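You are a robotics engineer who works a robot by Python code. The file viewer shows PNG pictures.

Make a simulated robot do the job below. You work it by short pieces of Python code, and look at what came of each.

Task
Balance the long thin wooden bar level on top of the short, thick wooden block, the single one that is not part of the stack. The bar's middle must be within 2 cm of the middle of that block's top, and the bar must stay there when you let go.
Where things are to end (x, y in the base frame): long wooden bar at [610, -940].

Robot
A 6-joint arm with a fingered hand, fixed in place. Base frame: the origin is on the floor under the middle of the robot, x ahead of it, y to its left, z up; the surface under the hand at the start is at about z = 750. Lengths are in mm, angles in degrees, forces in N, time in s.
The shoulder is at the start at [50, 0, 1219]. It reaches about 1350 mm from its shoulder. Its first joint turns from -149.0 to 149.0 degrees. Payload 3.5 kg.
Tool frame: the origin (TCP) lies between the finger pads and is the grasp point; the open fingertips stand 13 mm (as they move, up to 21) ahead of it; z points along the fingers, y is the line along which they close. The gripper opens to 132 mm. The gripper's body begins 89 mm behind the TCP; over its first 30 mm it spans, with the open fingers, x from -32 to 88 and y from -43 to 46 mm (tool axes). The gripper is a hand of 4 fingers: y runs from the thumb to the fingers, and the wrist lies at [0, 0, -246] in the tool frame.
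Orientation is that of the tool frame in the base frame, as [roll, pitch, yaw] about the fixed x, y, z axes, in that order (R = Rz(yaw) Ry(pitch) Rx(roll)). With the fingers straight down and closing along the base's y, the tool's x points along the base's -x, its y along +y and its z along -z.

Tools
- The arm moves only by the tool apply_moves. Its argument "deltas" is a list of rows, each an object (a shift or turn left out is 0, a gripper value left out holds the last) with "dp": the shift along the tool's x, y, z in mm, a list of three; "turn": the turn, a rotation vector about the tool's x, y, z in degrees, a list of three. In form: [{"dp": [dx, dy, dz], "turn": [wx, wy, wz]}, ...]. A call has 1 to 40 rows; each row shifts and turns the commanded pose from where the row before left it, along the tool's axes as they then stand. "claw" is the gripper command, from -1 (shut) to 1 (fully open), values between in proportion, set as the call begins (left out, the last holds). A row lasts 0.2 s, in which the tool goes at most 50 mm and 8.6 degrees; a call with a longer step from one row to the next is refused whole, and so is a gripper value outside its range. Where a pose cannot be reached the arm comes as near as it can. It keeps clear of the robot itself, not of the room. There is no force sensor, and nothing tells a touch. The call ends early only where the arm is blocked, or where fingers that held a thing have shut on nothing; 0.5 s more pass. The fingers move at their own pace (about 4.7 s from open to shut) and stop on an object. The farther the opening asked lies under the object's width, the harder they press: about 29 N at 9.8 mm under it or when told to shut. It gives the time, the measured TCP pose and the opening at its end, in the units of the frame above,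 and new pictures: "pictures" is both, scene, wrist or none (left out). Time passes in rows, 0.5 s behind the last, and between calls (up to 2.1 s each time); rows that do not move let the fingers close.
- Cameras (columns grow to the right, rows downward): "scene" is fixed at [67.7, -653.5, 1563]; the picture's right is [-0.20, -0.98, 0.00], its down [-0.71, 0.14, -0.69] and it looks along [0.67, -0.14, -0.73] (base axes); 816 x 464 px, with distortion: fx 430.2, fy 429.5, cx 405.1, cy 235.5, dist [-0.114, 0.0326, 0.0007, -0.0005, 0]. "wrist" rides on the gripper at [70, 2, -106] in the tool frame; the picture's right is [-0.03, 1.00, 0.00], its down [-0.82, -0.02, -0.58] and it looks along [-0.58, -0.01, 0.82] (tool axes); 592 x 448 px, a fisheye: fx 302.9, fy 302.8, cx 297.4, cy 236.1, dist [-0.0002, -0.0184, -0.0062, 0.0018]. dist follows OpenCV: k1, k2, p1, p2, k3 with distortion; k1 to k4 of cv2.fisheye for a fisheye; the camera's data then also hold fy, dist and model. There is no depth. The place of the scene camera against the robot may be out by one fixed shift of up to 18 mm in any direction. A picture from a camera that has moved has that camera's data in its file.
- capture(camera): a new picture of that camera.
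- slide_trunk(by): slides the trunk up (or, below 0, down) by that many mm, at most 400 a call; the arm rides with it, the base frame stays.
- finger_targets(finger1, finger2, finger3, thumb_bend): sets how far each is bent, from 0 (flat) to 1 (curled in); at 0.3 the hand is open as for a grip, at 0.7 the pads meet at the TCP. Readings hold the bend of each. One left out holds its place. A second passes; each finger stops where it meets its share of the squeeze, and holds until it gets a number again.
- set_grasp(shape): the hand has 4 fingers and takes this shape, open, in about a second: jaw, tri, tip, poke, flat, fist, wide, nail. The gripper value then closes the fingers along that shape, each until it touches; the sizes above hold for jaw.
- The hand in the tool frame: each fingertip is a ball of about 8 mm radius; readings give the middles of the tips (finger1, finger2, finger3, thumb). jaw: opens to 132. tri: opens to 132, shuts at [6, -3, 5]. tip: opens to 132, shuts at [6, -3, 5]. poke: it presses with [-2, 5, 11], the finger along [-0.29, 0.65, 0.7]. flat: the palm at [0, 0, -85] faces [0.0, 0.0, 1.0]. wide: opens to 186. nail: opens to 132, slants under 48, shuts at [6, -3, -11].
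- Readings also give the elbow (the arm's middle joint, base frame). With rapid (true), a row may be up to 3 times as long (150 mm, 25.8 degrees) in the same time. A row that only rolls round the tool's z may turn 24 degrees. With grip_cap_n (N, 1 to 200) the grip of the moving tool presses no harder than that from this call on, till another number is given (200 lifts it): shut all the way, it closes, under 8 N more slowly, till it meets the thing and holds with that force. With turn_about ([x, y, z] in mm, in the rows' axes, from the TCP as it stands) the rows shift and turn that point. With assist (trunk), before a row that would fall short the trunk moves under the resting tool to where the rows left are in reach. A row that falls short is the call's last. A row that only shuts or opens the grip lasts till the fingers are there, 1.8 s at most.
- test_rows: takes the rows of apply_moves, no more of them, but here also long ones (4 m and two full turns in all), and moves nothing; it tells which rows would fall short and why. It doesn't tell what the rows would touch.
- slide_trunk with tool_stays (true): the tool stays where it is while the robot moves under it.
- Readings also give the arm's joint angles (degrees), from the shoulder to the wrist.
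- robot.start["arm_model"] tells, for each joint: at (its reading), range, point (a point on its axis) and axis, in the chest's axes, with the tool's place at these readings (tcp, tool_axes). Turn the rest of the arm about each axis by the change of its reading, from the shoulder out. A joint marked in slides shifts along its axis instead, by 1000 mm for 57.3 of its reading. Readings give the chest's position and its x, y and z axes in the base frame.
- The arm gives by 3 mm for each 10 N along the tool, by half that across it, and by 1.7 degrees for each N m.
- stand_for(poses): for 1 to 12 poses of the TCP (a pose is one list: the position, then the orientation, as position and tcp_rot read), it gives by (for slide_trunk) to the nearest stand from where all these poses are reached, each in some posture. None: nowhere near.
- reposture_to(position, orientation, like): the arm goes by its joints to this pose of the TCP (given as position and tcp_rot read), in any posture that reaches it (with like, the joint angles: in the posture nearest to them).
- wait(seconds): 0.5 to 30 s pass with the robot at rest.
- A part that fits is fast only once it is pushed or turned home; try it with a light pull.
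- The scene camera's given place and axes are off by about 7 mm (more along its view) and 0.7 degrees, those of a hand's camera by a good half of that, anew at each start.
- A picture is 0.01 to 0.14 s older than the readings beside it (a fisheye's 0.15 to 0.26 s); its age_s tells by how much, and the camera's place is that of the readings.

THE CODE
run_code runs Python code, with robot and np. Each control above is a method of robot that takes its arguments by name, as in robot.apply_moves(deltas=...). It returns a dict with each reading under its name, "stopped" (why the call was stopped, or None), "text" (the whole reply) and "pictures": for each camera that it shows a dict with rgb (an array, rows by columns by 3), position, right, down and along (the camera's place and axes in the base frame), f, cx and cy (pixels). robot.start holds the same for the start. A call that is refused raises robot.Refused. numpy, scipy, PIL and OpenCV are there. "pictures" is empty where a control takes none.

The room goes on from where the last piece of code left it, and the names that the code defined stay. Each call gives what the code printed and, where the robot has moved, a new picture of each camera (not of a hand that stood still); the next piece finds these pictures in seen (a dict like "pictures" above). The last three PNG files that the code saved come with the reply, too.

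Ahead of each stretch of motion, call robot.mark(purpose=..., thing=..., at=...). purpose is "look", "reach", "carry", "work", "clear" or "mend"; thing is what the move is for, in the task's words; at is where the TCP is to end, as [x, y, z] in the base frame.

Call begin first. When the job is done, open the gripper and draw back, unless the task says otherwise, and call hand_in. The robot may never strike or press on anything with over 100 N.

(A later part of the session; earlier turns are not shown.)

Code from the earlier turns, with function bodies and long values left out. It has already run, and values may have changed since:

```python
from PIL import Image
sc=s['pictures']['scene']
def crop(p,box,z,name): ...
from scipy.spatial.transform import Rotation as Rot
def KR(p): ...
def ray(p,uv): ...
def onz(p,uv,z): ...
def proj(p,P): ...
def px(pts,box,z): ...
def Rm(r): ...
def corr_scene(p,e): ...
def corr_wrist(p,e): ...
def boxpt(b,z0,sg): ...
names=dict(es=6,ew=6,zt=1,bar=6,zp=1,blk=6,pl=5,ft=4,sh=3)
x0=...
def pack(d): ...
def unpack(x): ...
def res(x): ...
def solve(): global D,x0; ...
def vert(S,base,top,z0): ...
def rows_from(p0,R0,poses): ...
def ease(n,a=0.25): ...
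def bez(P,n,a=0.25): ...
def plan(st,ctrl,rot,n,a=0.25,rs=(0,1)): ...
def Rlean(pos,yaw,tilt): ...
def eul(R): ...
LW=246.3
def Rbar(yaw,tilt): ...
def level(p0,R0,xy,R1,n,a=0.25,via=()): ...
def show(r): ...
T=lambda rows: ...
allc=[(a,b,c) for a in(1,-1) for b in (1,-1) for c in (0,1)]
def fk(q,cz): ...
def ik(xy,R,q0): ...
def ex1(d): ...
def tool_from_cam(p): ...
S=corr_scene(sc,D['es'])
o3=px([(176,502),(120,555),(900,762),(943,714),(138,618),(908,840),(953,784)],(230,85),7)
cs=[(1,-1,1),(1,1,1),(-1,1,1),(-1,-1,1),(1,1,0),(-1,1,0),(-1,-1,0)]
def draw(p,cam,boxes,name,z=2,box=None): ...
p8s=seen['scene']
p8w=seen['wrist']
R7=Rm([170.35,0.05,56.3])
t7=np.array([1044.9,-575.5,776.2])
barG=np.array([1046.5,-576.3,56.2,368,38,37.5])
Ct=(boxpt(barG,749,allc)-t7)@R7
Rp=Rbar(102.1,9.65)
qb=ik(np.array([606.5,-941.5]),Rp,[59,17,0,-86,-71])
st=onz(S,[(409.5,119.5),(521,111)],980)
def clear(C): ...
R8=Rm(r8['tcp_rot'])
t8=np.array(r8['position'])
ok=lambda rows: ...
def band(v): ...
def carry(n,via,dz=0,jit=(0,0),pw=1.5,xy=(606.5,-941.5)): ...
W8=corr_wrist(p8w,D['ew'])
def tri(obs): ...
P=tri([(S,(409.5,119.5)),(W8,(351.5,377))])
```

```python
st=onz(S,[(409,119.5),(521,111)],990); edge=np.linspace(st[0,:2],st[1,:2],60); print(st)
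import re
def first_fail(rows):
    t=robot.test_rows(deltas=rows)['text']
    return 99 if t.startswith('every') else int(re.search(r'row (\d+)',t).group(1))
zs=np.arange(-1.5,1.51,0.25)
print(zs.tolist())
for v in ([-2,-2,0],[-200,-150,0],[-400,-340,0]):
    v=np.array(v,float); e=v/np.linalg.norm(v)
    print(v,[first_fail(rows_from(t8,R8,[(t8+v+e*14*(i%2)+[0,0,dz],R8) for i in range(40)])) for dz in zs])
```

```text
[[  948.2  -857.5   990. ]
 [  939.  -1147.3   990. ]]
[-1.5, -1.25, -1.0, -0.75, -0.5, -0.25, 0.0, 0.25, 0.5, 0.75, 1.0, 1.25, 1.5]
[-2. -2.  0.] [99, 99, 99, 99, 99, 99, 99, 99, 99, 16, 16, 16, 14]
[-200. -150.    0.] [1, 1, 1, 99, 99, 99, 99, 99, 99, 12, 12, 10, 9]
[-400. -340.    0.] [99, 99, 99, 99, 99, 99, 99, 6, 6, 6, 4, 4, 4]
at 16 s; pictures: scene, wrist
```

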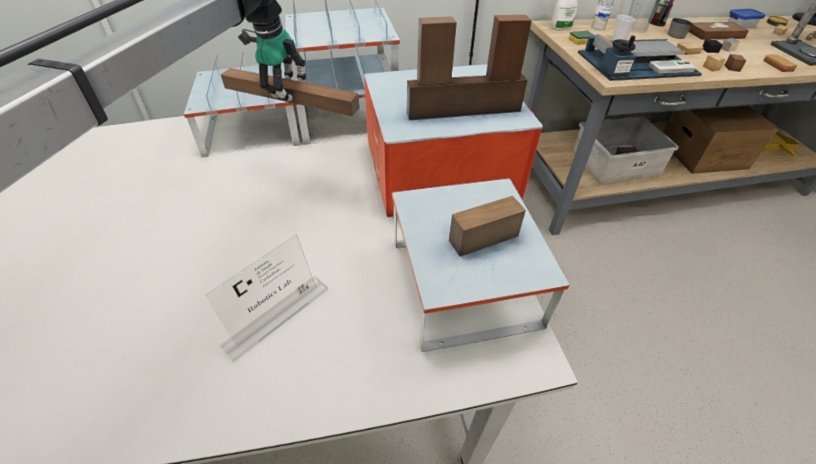

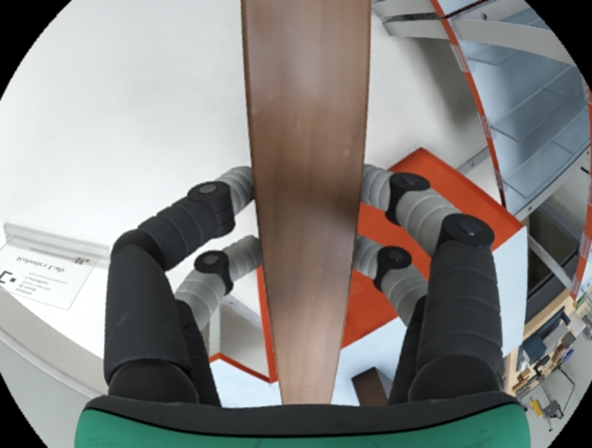

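```python
def carry2(n,via,dz=0,pw=1.5,xy=(606.5,-941.5)):
    w0=t8-R8[:,2]*LW; w1=np.r_[np.array(xy)-Rp[:2,2]*LW,w0[2]]
    pts,e=bez([w0,np.r_[via,w0[2]],w1],n,0.3); rv=Rot.from_matrix(R8.T@Rp).as_rotvec()
    poses=[]
    for w,k in zip(pts,e):
        R=R8@Rot.from_rotvec(rv*k**pw).as_matrix()
        poses.append((w+R[:,2]*LW+[0,0,dz-0.4+(w-w0)[:2]@[-0.004,0.0062]],R))
    return rows_from(t8,R8,poses),poses
for n in (16,18,24):
    rows,poses=carry2(n,(770,-730))
    print(n,'clear',round(min(clear(p+Ct@R.T) for p,R in poses)),[first_fail(carry2(n,(770,-730),dz)[0]) for dz in zs])
```

```text
16 clear 80 [5, 5, 5, 5, 5, 99, 99, 99, 99, 14, 14, 14, 14]
18 clear 80 [5, 5, 5, 5, 99, 99, 16, 16, 14, 14, 14, 14, 14]
24 clear 80 [5, 5, 5, 99, 99, 99, 16, 16, 16, 16, 16, 14, 14]
at 16 s; pictures: scene, wrist
```

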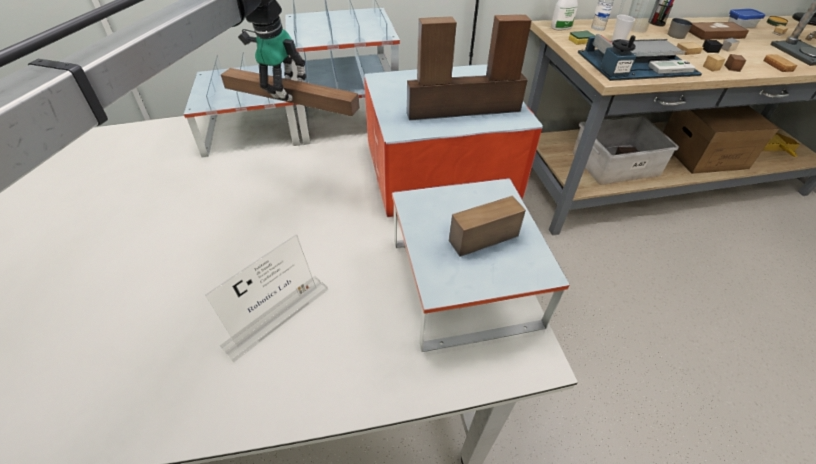

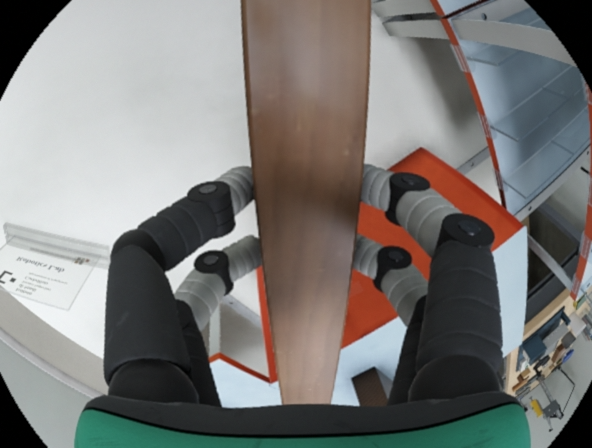

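```python
def carry3(sl,dz,n=16):
    _,poses=carry2(n,(770,-730),dz); e=ease(n,0.3)
    poses=[(p+[0,0,sl*k**2],R) for (p,R),k in zip(poses,e)]
    return rows_from(t8,R8,poses),poses
best=None; zz=np.arange(-0.75,1.51,0.25)
for sl in (0,-0.6,-1.2):
    g=np.array([first_fail(carry3(sl,dz)[0]) for dz in zz]); print(sl,g)
    if (g==99).any() and (best is None or (g==99).sum()>best[0]): best=((g==99).sum(),sl,np.median(zz[g==99]))
print(best)
rows,poses=carry3(best[1],best[2])
if ok(rows):
    robot.mark(purpose='carry',thing='long wooden bar',at=[607,-941,1010])
    r9=robot.apply_moves(deltas=rows); print(r9['text'])
```

```text
0 [ 5  5 99 99 99 99 14 14 14 14]
-0.6 [ 5  5 99 99 99 99 99 99 14 14]
-1.2 [ 5  5 99 99 99 99 99 99 99 99]
(np.int64(8), -1.2, np.float64(0.625))
t: 19.1
position: [653.2, -903.9, 1053.8]
tcp_rot: [170.4, 0.1, 94.6]
grip_width: 33.9
shape: jaw
bend: [0.59, 0.6, 0.61, 0.6]
fingertips: [[18.2, 27.0, 5.2], [-18.3, 26.1, 5.5], [-17.5, -23.9, 4.7], [18.1, -24.3, 5.4]]
joint angles: [58.2, 0.0, 16.6, 17.0, 8.5, -85.5, -63.2]
elbow: [559.4, -822.7, 1300.7]
out of reach, approached as far as the arm can: row 14 (row 14: the arm is stretched; short by 34.0 mm and 4.0 degrees)
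joints allow a turn about the tool's z of: [230.0, -110.0]
trunk travel left (down, up): [-962.0, 8.0]
chest position: [0.6, -1.5, 1296.9]
chest axes: [[1.0, -0.0001, -0.0002], [0.0001, 1.0, 0.0004], [0.0002, -0.0004, 1.0]]
at 19 s; pictures: scene, wrist
```

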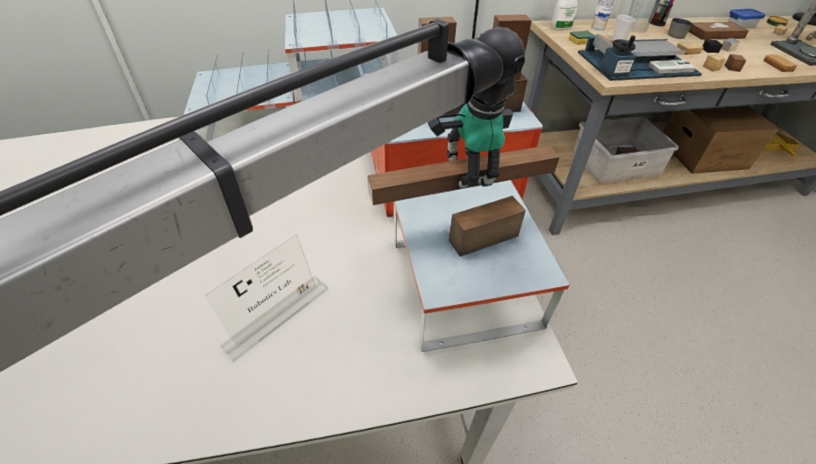

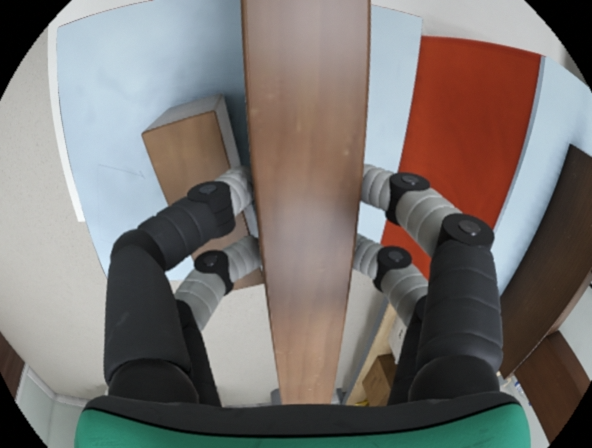

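```python
p9s=seen['scene']; p9w=seen['wrist']
W9=corr_wrist(p9w,D['ew'])
t,R=tool_from_cam(p9w); print(t,eul(R))
C9=np.array(r9['position'])+Ct@Rm(r9['tcp_rot']).T
B=boxpt(D['blk'],D['zp'][0],allc)
for c,u in zip(allc,proj(W9,B)): print(c,u,(u-[130,85]+.5)*5)
print(proj(W9,boxpt(np.r_[D['pl'],0],D['zp'][0],[(1,1,0),(-1,1,0)])))
crop(p9w,(130,85,280,305),5,'a.png')
crop(p9s,(360,135,570,265),7,'b.png')
for c,u in zip(allc,proj(S,C9)): print(c,(u-[360,135]+.5)*7)
draw(p9w,W9,[B,C9,boxpt(np.r_[D['pl'],0.1],D['zp'][0],allc)],'c.png',2)
```

```text
[ 652.5 -904.  1053.6] [170.4   0.2  94.6]
(1, 1, 0) [260.2 231.3] [653.6 734.1]
(1, 1, 1) [267.2 281.1] [688.4 983.2]
(1, -1, 0) [215.9 241.5] [431.9 784.9]
(1, -1, 1) [212.9 292.8] [ 417.1 1041.3]
(-1, 1, 0) [226.2  95. ] [483.4  52.3]
(-1, 1, 1) [220.8 112.3] [456.4 139.1]
(-1, -1, 0) [172. 110.] [212.4 127.4]
(-1, -1, 1) [148.1 133.6] [ 93.1 245.6]
[[421.9  18.6]
 [ 59.3  26.2]]
(1, 1, 0) [103.  494.9]
(1, 1, 1) [ 96.8 384. ]
(1, -1, 0) [ 69.4 401.4]
(1, -1, 1) [ 62.4 291.1]
(-1, 1, 0) [1359.5  261. ]
(-1, 1, 1) [1393.2  154.8]
(-1, -1, 0) [1294.   182.9]
(-1, -1, 1) [1324.6   77.5]
at 19 s; pictures: a.png, b.png, c.png
```

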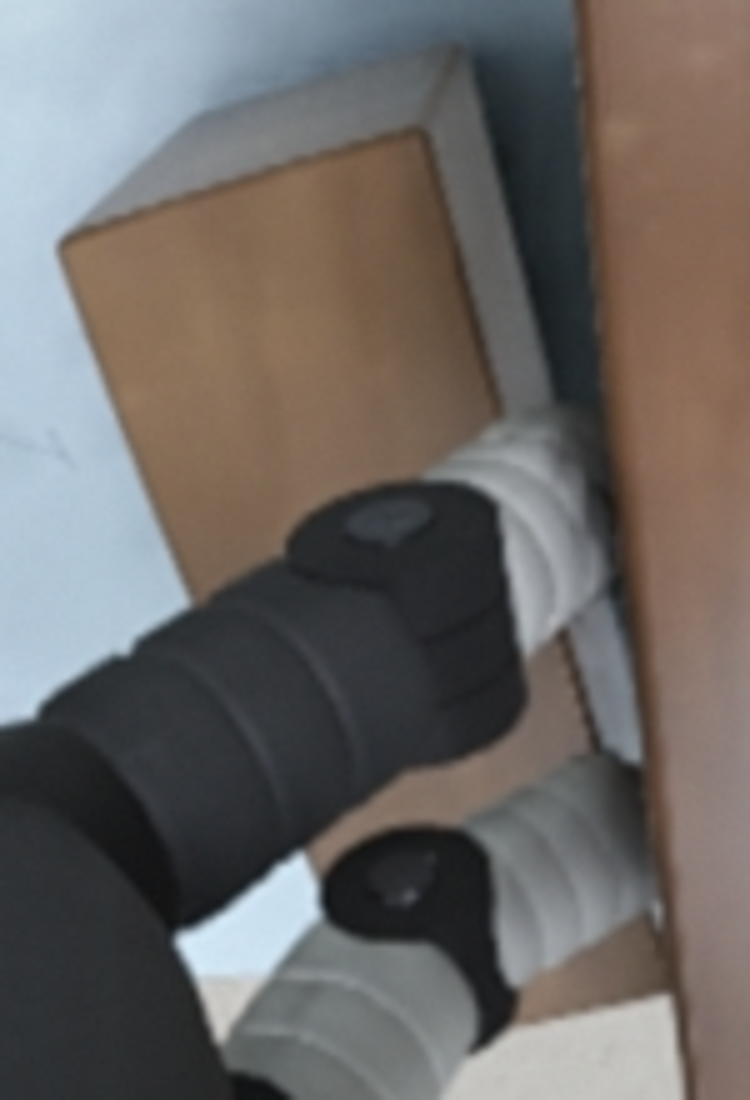

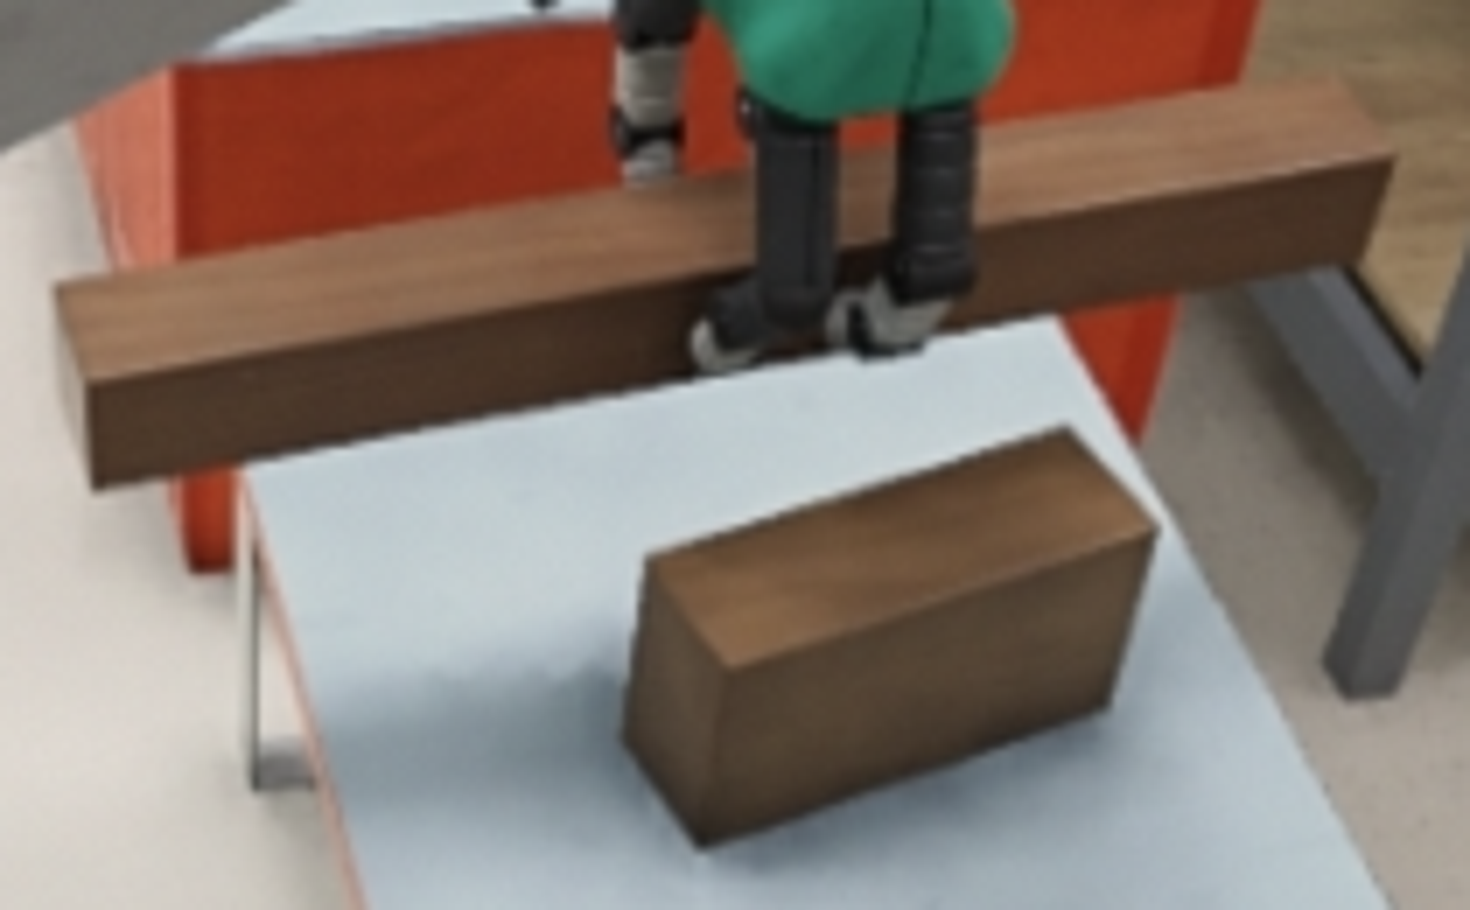

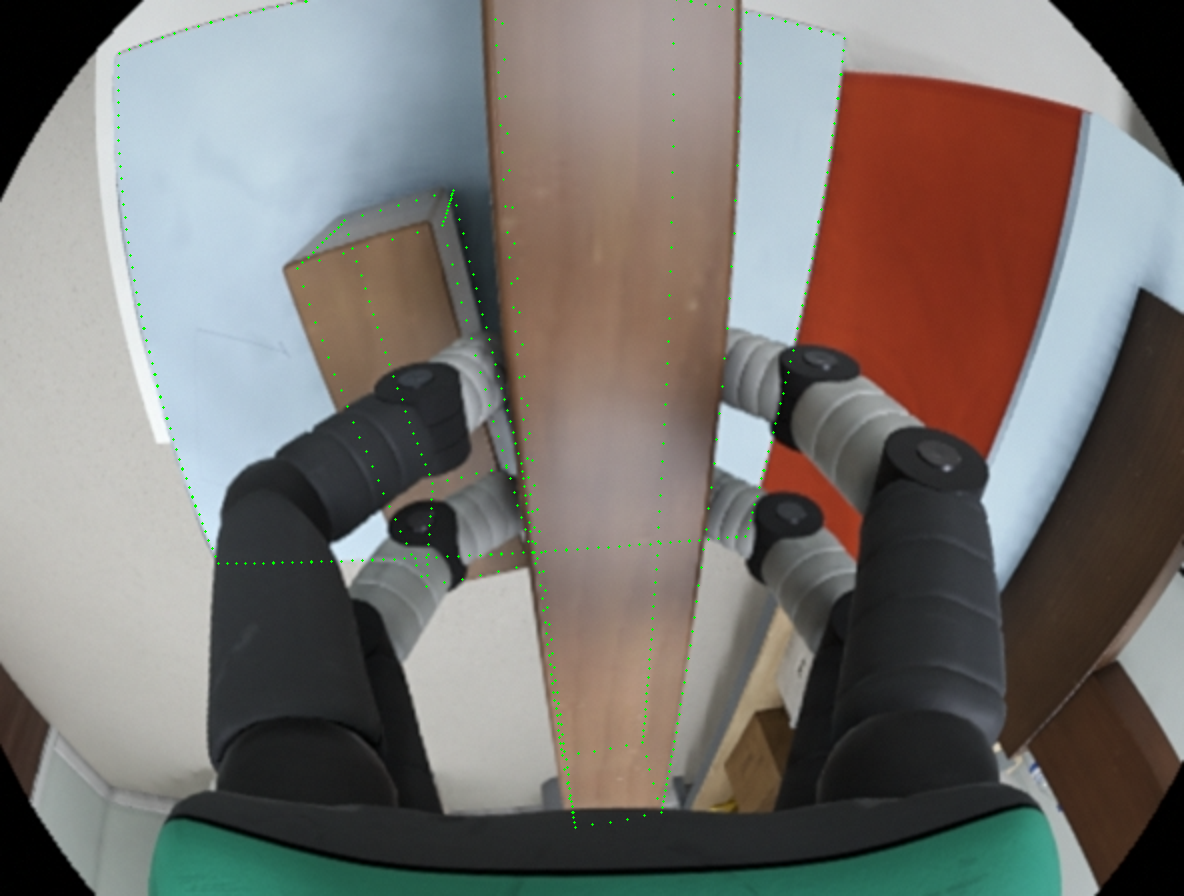

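```python
o9w=px([(462,42),(427,124),(200,117),(56,247)],(130,85),5); c9w=[(-1,1,0),(-1,1,1),(-1,-1,0),(-1,-1,1)]
e9_out=px([(500,415),(597,745)],(130,85),5); e9_in=px([(192,608),(308,852)],(130,85),5); e9_end=px([(520,1026),(665,993)],(130,85),5)
o9s=px([(94,492),(90,384),(53,286),(1357,263),(1395,156),(1333,78)],(360,135),7); c9s=[(1,1,0),(1,1,1),(1,-1,1),(-1,1,0),(-1,1,1),(-1,-1,1)]
o8s=px([(142,103),(72,159),(1110,378),(1168,311),(104,265),(1121,487),(1180,425)],(212,55),8)
names['bg']=3; x0['bg']=barG[:3]
names['n9']=6; x0['n9']=np.zeros(6); names['n8']=6; x0['n8']=np.zeros(6)
R9=Rm(r9['tcp_rot']); t9=np.array(r9['position'])
def held(d,t,R,n,sg):
    return t+n[:3]+((boxpt(np.r_[d['bg'],d['bar'][3:]],d['zt'][0],sg)-t7)@R7)@(Rot.from_rotvec(np.radians(n[3:])).as_matrix()@R).T
def ex2(d):
    S=corr_scene(sc,d['es']);W=corr_wrist(p9w,d['ew']);b=d['blk'];zp=d['zp'][0]
    a=np.radians(b[2]);u=np.array([np.cos(a),np.sin(a)]);v=np.array([-u[1],u[0]]); zt=zp+b[5]
    r=[(proj(W,boxpt(b,zp,c9w))-o9w).ravel()/1.0,((onz(W,e9_out,zt)[:,:2]-b[:2])@v-b[4]/2)/0.8,((onz(W,e9_in,zt)[:,:2]-b[:2])@v+b[4]/2)/0.8,((onz(W,e9_end,zt)[:,:2]-b[:2])@u-b[3]/2)/1.2]
    r+=[(proj(W,boxpt(np.r_[d['pl'],0],zp,[(1,1,0),(-1,1,0)]))-[(421.5,17.3),(57.5,26)]).ravel()/1.2]
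    r+=[(proj(S,boxpt(np.r_[d['bg'],d['bar'][3:]],d['zt'][0],cs))-o3).ravel()/0.6,(d['bg']-barG[:3])/[2,2,0.4]]
    r+=[(proj(S,held(d,t8,R8,d['n8'],cs))-o8s).ravel()/0.5,(proj(S,held(d,t9,R9,d['n9'],c9s))-o9s).ravel()/0.5]
    r+=[d['n8']/([0.8]*3+[0.3]*3),d['n9']/([0.8]*3+[0.3]*3)]
    return r
extra=[ex1,ex2]; o=solve(); print(o.fun[135:])
print('block top',D['zp']+D['blk'][5]); print(held(D,t9,R9,D['n9'],allc))
Ct=(boxpt(np.r_[D['bg'],D['bar'][3:]],D['zt'][0],allc)-t7)@R7; print(Ct.mean(0))
```

```text
es [-12.03   0.12 -11.14  -0.57   0.4   -0.44] +- [1.64 2.01 2.01 0.1  0.12 0.11]
ew [-2.47 -0.21 -4.42  0.41 -0.32 -0.11] +- [0.94 1.01 1.16 0.14 0.13 0.1 ]
zt [749.51] +- [1.22]
bar [1021.23 -564.35   56.46  368.44   38.59   37.37] +- [0.58 0.46 0.14 0.69 0.45 0.52]
zp [911.38] +- [1.36]
blk [ 604.1  -939.75  -77.94  137.82   46.58   74.69] +- [0.71 0.79 0.28 0.82 0.49 0.8 ]
pl [ 619.56 -921.89   -0.49  318.96  282.03] +- [0.86 0.83 0.15 1.22 1.26]
ft [1252.72 -253.57 1252.02 -275.1 ] +- [1.85 1.21 1.84 1.21]
sh [1254.63 -250.66  904.89] +- [6.15 1.11 3.22]
rb [ 870.27 -782.89] +- [1.14 1.17]
pf [ 757.14 -785.48  778.69 -784.4 ] +- [1.25 1.16 1.48 1.69]
bg [1047.8  -575.76   55.99] +- [0.84 0.64 0.2 ]
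n9 [-0.59 -0.06 -0.23 -0.06 -0.1  -0.2 ] +- [0.72 0.69 0.7  0.21 0.29 0.24]
n8 [ 0.52 -0.32  0.7  -0.1  -0.07 -0.11] +- [0.75 0.59 0.61 0.21 0.26 0.22]
cost 45.98397787662674 208
[ 0.3 -0.  -0.2  1.3 -1.5  0.5  0.9 -0.9 -0.3 -0.2 -1.1  0.3  0.7  0.4
  0.5 -0.3 -0.1  0.  -0.6 -0.7 -0.3 -1.1  0.4  2.1  0.7 -0.8  0.5  0.5
  0.   0.6 -0.5 -0.4  0.6  0.3 -0.5  1.1  0.8 -1.  -0.1 -0.1 -0.8  1.
  0.2 -1.1  0.4 -0.4  1.  -0.1  0.4  0.4 -0.  -0.3 -0.8  0.7  0.2  1.1
 -0.2 -0.1  0.1 -2.1 -0.2  0.7 -0.4  0.9 -0.3 -0.2 -0.4 -0.7 -0.1 -0.3
 -0.2 -0.3 -0.7]
block top [986.1]
[[  622.7  -720.1  1026.5]
 [  622.7  -720.   1063.9]
 [  661.2  -717.3  1026.5]
 [  661.2  -717.2  1063.9]
 [  649.  -1087.6  1027.2]
 [  648.9 -1087.5  1064.6]
 [  687.5 -1084.8  1027.3]
 [  687.4 -1084.7  1064.6]]
[1.4 1.2 8.3]
at 19 s; pictures: none, as the robot has not moved
```

```python
S=corr_scene(sc,D['es'])
Rp=Rbar(102.4,9.65)
xy=D['blk'][:2]+[0.5,0]-(Rp@Ct.mean(0))[:2]; print(xy)
qb=ik(xy,Rp,[59,17,0,-86,-71]); print(qb,fk(qb,1296.7)[0])
robot.mark(purpose='carry',thing='long wooden bar',at=[float(xy[0]),float(xy[1]),1013])
try:
    r10=robot.reposture_to(position=[float(xy[0]),float(xy[1]),1054.0],orientation=eul(Rp).tolist(),like=qb.tolist()); print(r10['text'])
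except robot.Refused as e: print('refused',e)
```

```text
[ 602.4 -941.7]
[ 61.7   0.   17.2  17.2   9.3 -87.4 -74.3] [ 602.4 -941.7 1053.9]
t: 19.9
position: [601.5, -941.6, 1055.0]
tcp_rot: [170.5, 0.1, 102.5]
grip_width: 33.9
shape: jaw
bend: [0.59, 0.6, 0.61, 0.6]
fingertips: [[18.2, 27.0, 5.2], [-18.3, 26.1, 5.5], [-17.5, -23.9, 4.7], [18.1, -24.3, 5.4]]
joint angles: [61.7, 0.0, 17.0, 17.4, 9.1, -87.3, -74.4]
elbow: [512.8, -859.7, 1297.8]
trunk travel left (down, up): [-962.0, 8.0]
chest position: [0.8, -1.3, 1297.4]
chest axes: [[1.0, 0.0, -0.0004], [0.0, 1.0, 0.0003], [0.0004, -0.0003, 1.0]]
at 20 s; pictures: scene, wrist
```

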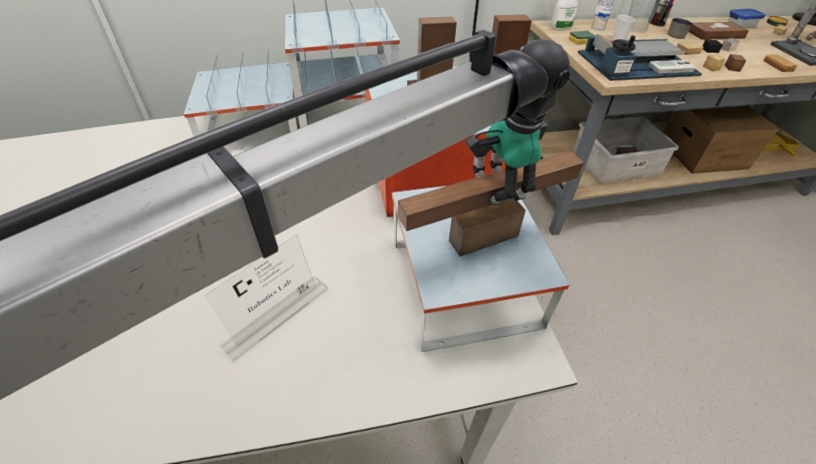

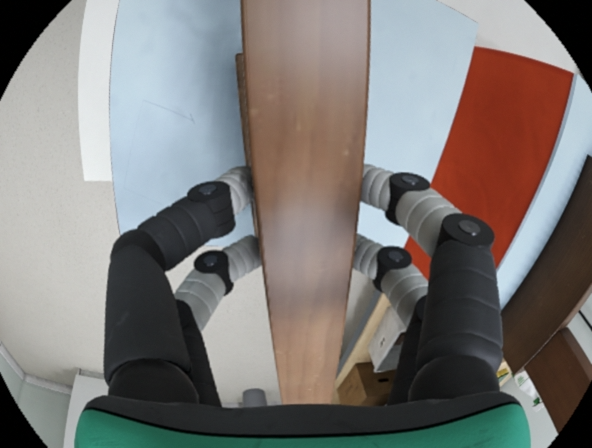

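```python
p10s=seen['scene']; p10w=seen['wrist']
W10=corr_wrist(p10w,D['ew']); B=boxpt(D['blk'],D['zp'][0],allc)
C10=np.array(r10['position'])+Ct@Rm(r10['tcp_rot']).T
print(C10,C10.mean(0),B[1::2].mean(0))
draw(p10s,S,[B,C10],'a.png',6,(385,135,595,270))
draw(p10w,W10,[B,C10],'b.png',3,(180,0,420,300))
```

```text
[[  545.9  -763.7  1028.2]
 [  546.   -763.7  1065.6]
 [  583.6  -755.6  1028.1]
 [  583.7  -755.5  1065.5]
 [  623.7 -1123.9  1028.5]
 [  623.8 -1123.8  1065.9]
 [  661.4 -1115.7  1028.4]
 [  661.5 -1115.7  1065.8]] [ 603.7 -939.7 1047. ] [ 604.1 -939.7  986.1]
at 20 s; pictures: a.png, b.png
```

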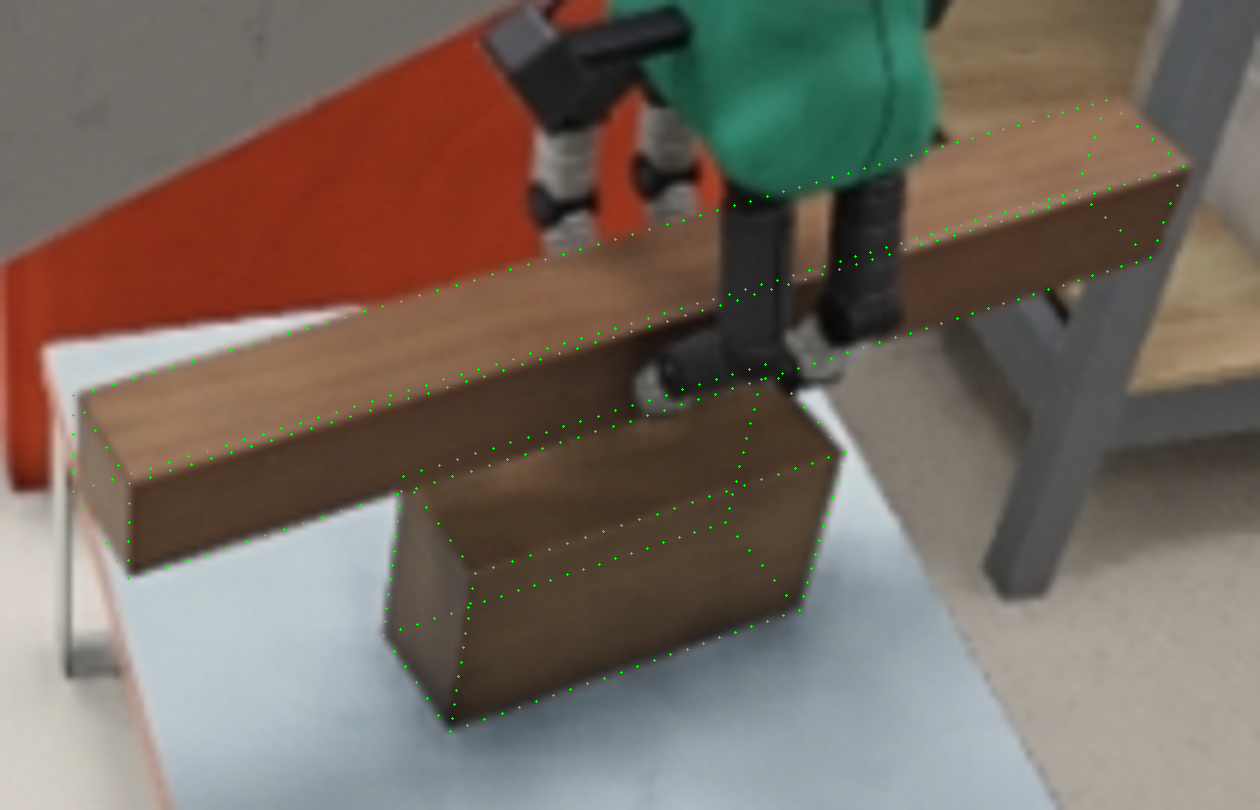

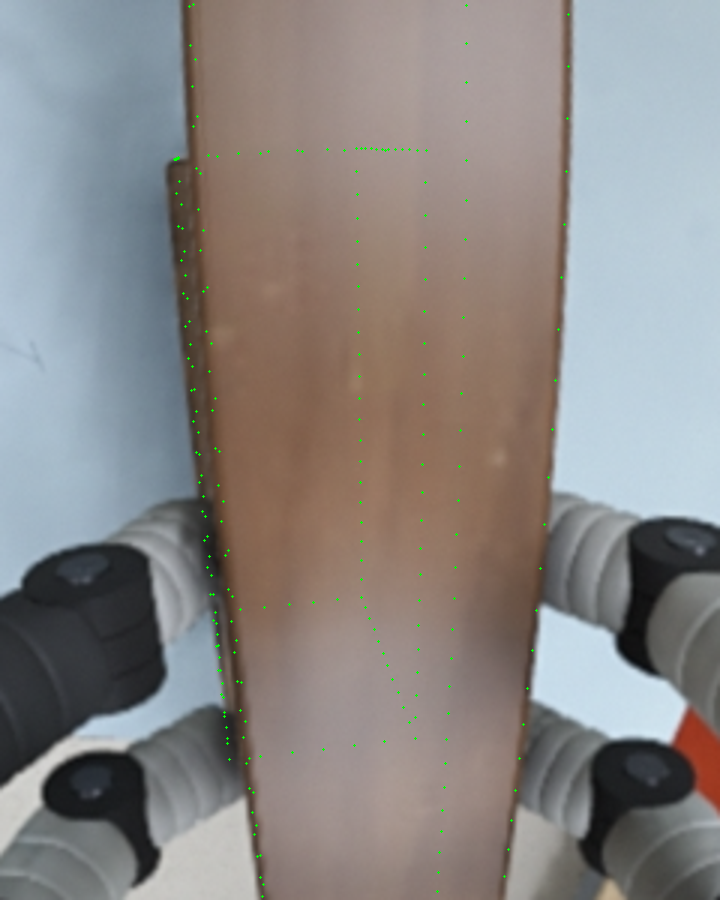

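```python
r11=robot.slide_trunk(by=-42); print(r11['text'])
```

```text
t: 21.1
position: [601.7, -943.0, 1014.0]
tcp_rot: [170.6, 0.1, 102.4]
grip_width: 34.6
shape: jaw
bend: [0.59, 0.59, 0.61, 0.6]
fingertips: [[18.2, 27.0, 5.2], [-18.3, 26.1, 5.5], [-18.1, -24.2, 3.6], [17.5, -23.4, 4.2]]
joint angles: [61.6, 0.0, 17.0, 17.4, 9.0, -87.4, -74.3]
elbow: [515.3, -863.7, 1253.7]
trunk travel left (down, up): [-920.0, 50.0]
chest position: [0.7, -0.2, 1255.6]
chest axes: [[1.0, 0.0, 0.0001], [0.0, 1.0, -0.0002], [-0.0001, 0.0002, 1.0]]
at 21 s; pictures: scene, wrist
```

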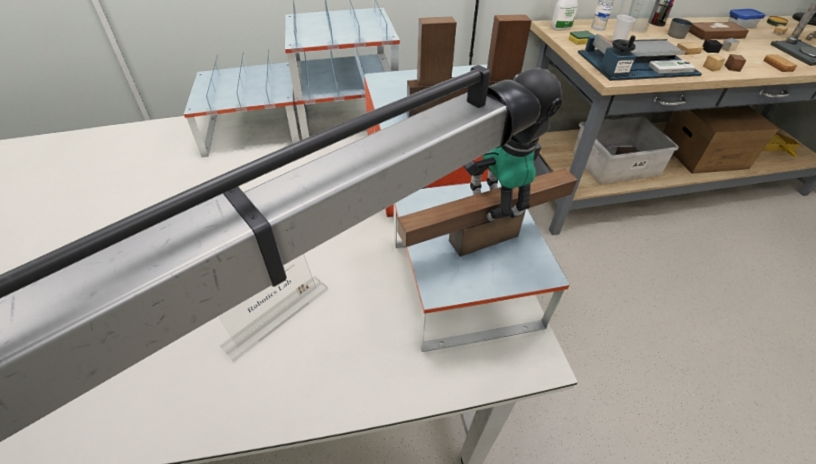

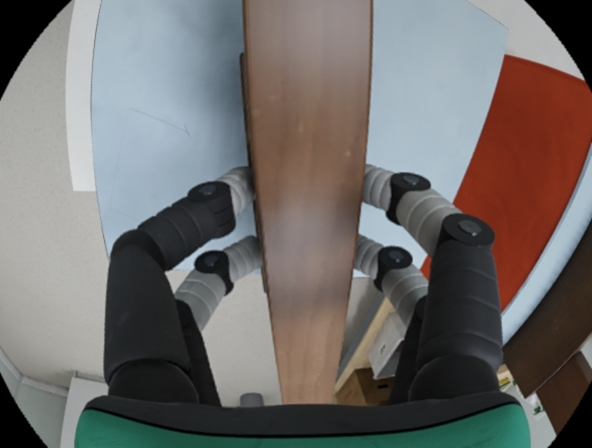

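```python
p11s=seen['scene']; p11w=seen['wrist']
robot.mark(purpose='clear',thing='long wooden bar',at=[602,-942,1061])
r12=robot.apply_moves(deltas=[{'dp':[0,0,0]}],claw=1); print(r12['text'])
if r12['grip_width']>70 and not r12['stopped']:
    r13=robot.slide_trunk(by=48); print(r13['text'])
```

```text
t: 22.9
position: [602.2, -941.9, 1013.3]
tcp_rot: [170.5, 0.1, 102.4]
grip_width: 132.1
shape: jaw
bend: [0.3, 0.3, 0.3, 0.3]
fingertips: [[18.2, 74.5, 4.4], [-18.2, 73.7, 6.1], [-18.1, -73.8, 5.0], [18.6, -74.5, 5.1]]
joint angles: [61.7, 0.0, 17.0, 17.4, 9.1, -87.3, -74.3]
elbow: [516.3, -863.3, 1253.0]
joints allow a turn about the tool's z of: [240.0, -90.0]
trunk travel left (down, up): [-920.0, 50.0]
chest position: [0.8, -1.0, 1255.8]
chest axes: [[1.0, 0.0, 0.0], [0.0, 1.0, 0.0], [0.0, 0.0, 1.0]]
t: 24.0
position: [602.0, -942.7, 1060.2]
tcp_rot: [170.5, 0.1, 102.4]
grip_width: 131.2
shape: jaw
bend: [0.3, 0.3, 0.3, 0.3]
fingertips: [[18.2, 74.5, 4.4], [-18.2, 73.7, 6.1], [-18.1, -73.8, 5.0], [18.6, -74.5, 5.1]]
joint angles: [61.7, 0.0, 17.0, 17.4, 9.1, -87.3, -74.3]
elbow: [513.6, -860.8, 1301.0]
trunk travel left (down, up): [-968.0, 2.0]
chest position: [-0.1, 0.3, 1303.1]
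chest axes: [[1.0, 0.0, 0.0], [0.0, 1.0, 0.0001], [0.0, -0.0001, 1.0]]
at 24 s; pictures: scene, wrist
```

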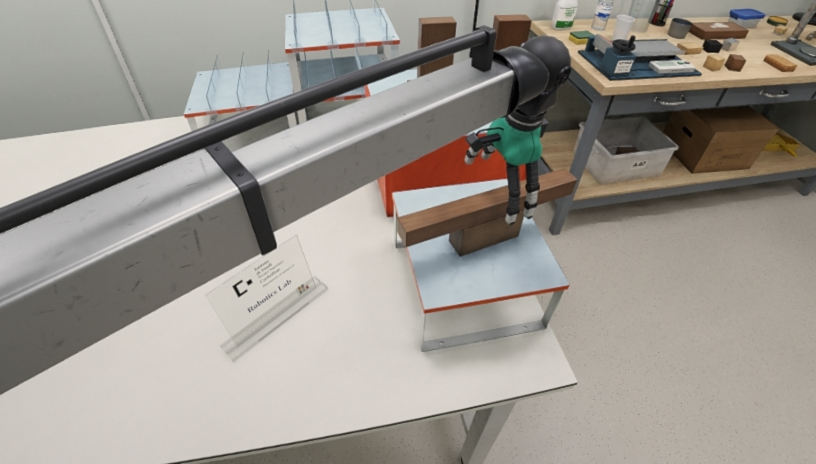

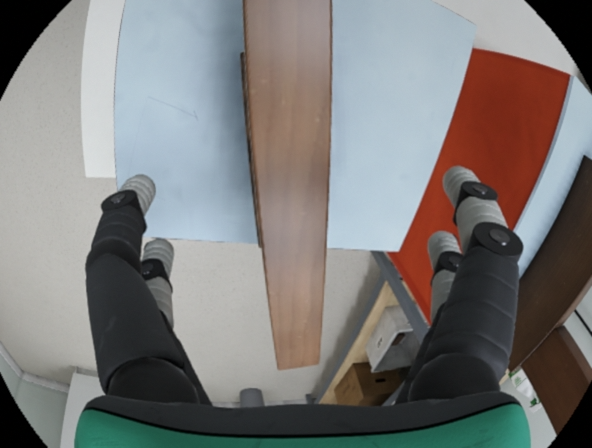

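```python
p13s=seen['scene']; p13w=seen['wrist']
qa=np.array(r13['joint angles']); qc=ik(np.array([525,-600]),Rp,[52,8,9,-86,-65]); print(qc)
zmin=min((fk(qa+(qc-qa)*k,1302.9)[0]+np.array(r13['fingertips'])@fk(qa+(qc-qa)*k,1302.9)[1].T)[:,2].min()-8 for k in np.linspace(0,1,11)); print('lowest tip',zmin)
if zmin>1030:
    robot.mark(purpose='clear',thing='long wooden bar',at=[525,-600,1060])
    r14=robot.reposture_to(position=[525,-600,1060.2],orientation=eul(Rp).tolist(),like=qc.tolist()); print(r14['text'])
```

```text
[ 54.5   0.    7.7   7.7   8.9 -86.2 -67.2]
lowest tip 1034.567409096571
t: 25.8
position: [523.2, -600.2, 1061.1]
tcp_rot: [170.5, 0.2, 102.4]
grip_width: 131.2
shape: jaw
bend: [0.3, 0.3, 0.3, 0.3]
fingertips: [[18.2, 74.5, 4.4], [-18.2, 73.7, 6.1], [-18.1, -73.8, 5.0], [18.6, -74.5, 5.1]]
joint angles: [54.4, 0.0, 7.5, 7.8, 8.7, -86.0, -67.1]
elbow: [426.0, -525.5, 1299.8]
trunk travel left (down, up): [-968.0, 2.0]
chest position: [-0.3, 0.4, 1303.1]
chest axes: [[1.0, 0.0, 0.0001], [0.0, 1.0, 0.0], [-0.0001, 0.0, 1.0]]
at 26 s; pictures: scene, wrist
```

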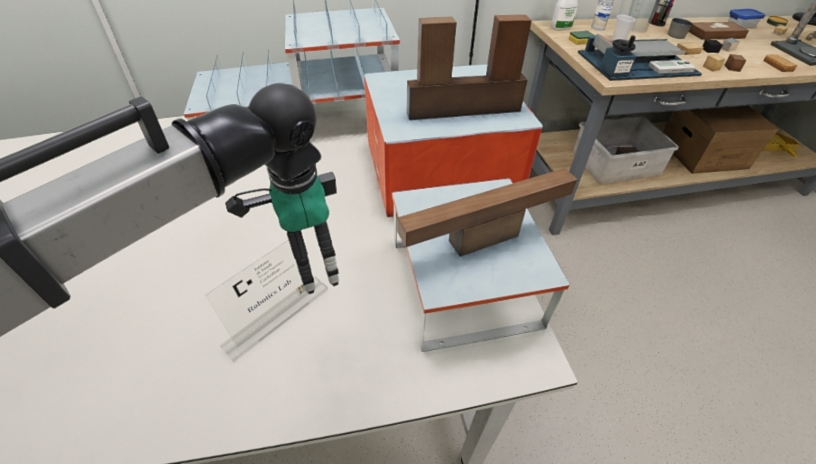

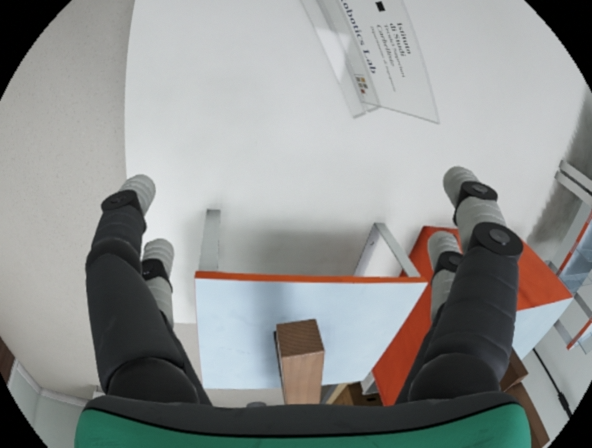

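```python
pf=robot.capture(camera='scene')['pictures']['scene']
ztop=D['zp'][0]+D['blk'][5]
ideal=boxpt(np.r_[D['blk'][:2],102.2,D['bar'][3:]],ztop,allc)
draw(pf,S,[ideal,B],'a.png',6,(385,150,595,270))
W13=corr_wrist(p13w,D['ew']); W14=corr_wrist(seen['wrist'],D['ew'])
eA=onz(W13,[(277,370),(319,365)],ztop+D['bar'][5]).mean(0); eB=onz(W14,[(280.5,356),(324.5,350)],ztop+D['bar'][5]).mean(0)
print('ends',eA,eB,'length',np.linalg.norm(eA-eB),'middle',(eA+eB)/2,'offset from block',(eA+eB)[:2]/2-D['blk'][:2])
d=np.abs(pf['rgb'].astype(int)-sc['rgb'].astype(int)).clip(0,80)*3
Image.fromarray(d.astype(np.uint8)).save('b.png')
print('bar ends change since release',[np.abs(pf['rgb'][a:b,c:e].astype(int)-p13s['rgb'][a:b,c:e]).mean().round(1) for a,b,c,e in((210,250,395,425),(165,200,552,582))])
```

```text
ends [  642.3 -1122.2  1023.4] [ 563.1 -756.5 1023.4] length 374.13538130149834 middle [ 602.7 -939.3 1023.4] offset from block [-1.4  0.4]
bar ends change since release [np.float64(3.2), np.float64(1.0)]
at 26 s; pictures: a.png, b.png
```

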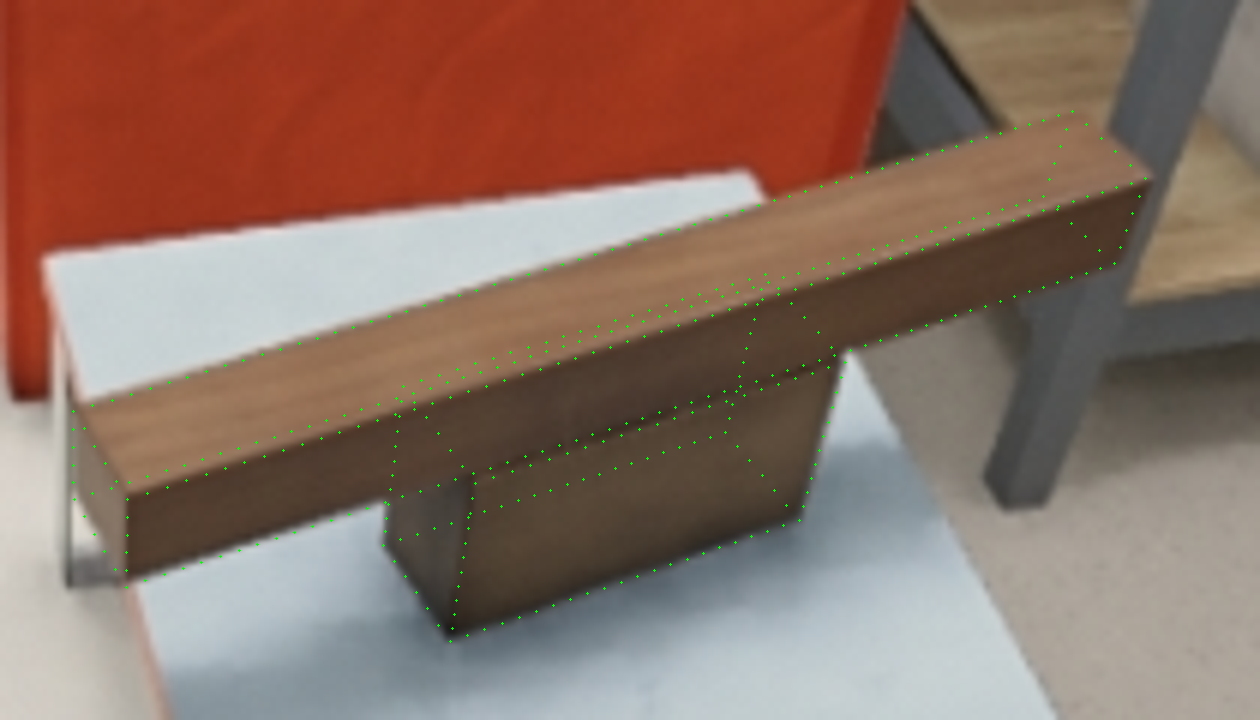

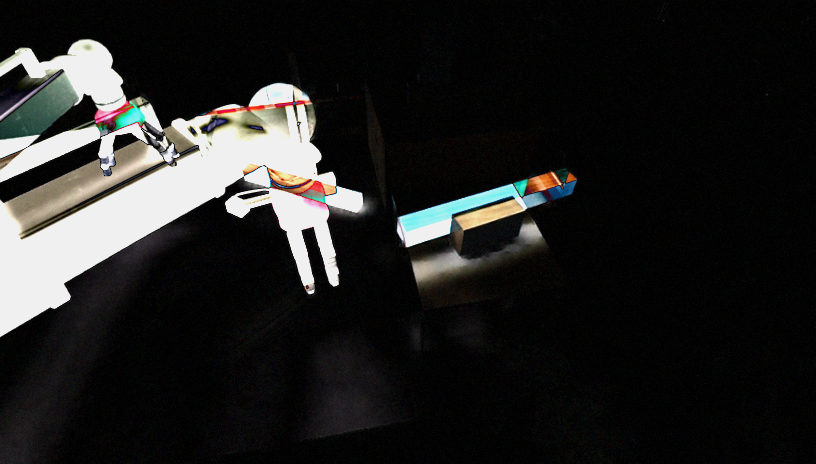

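Request:
hand_in()

```text
Handed in.
```

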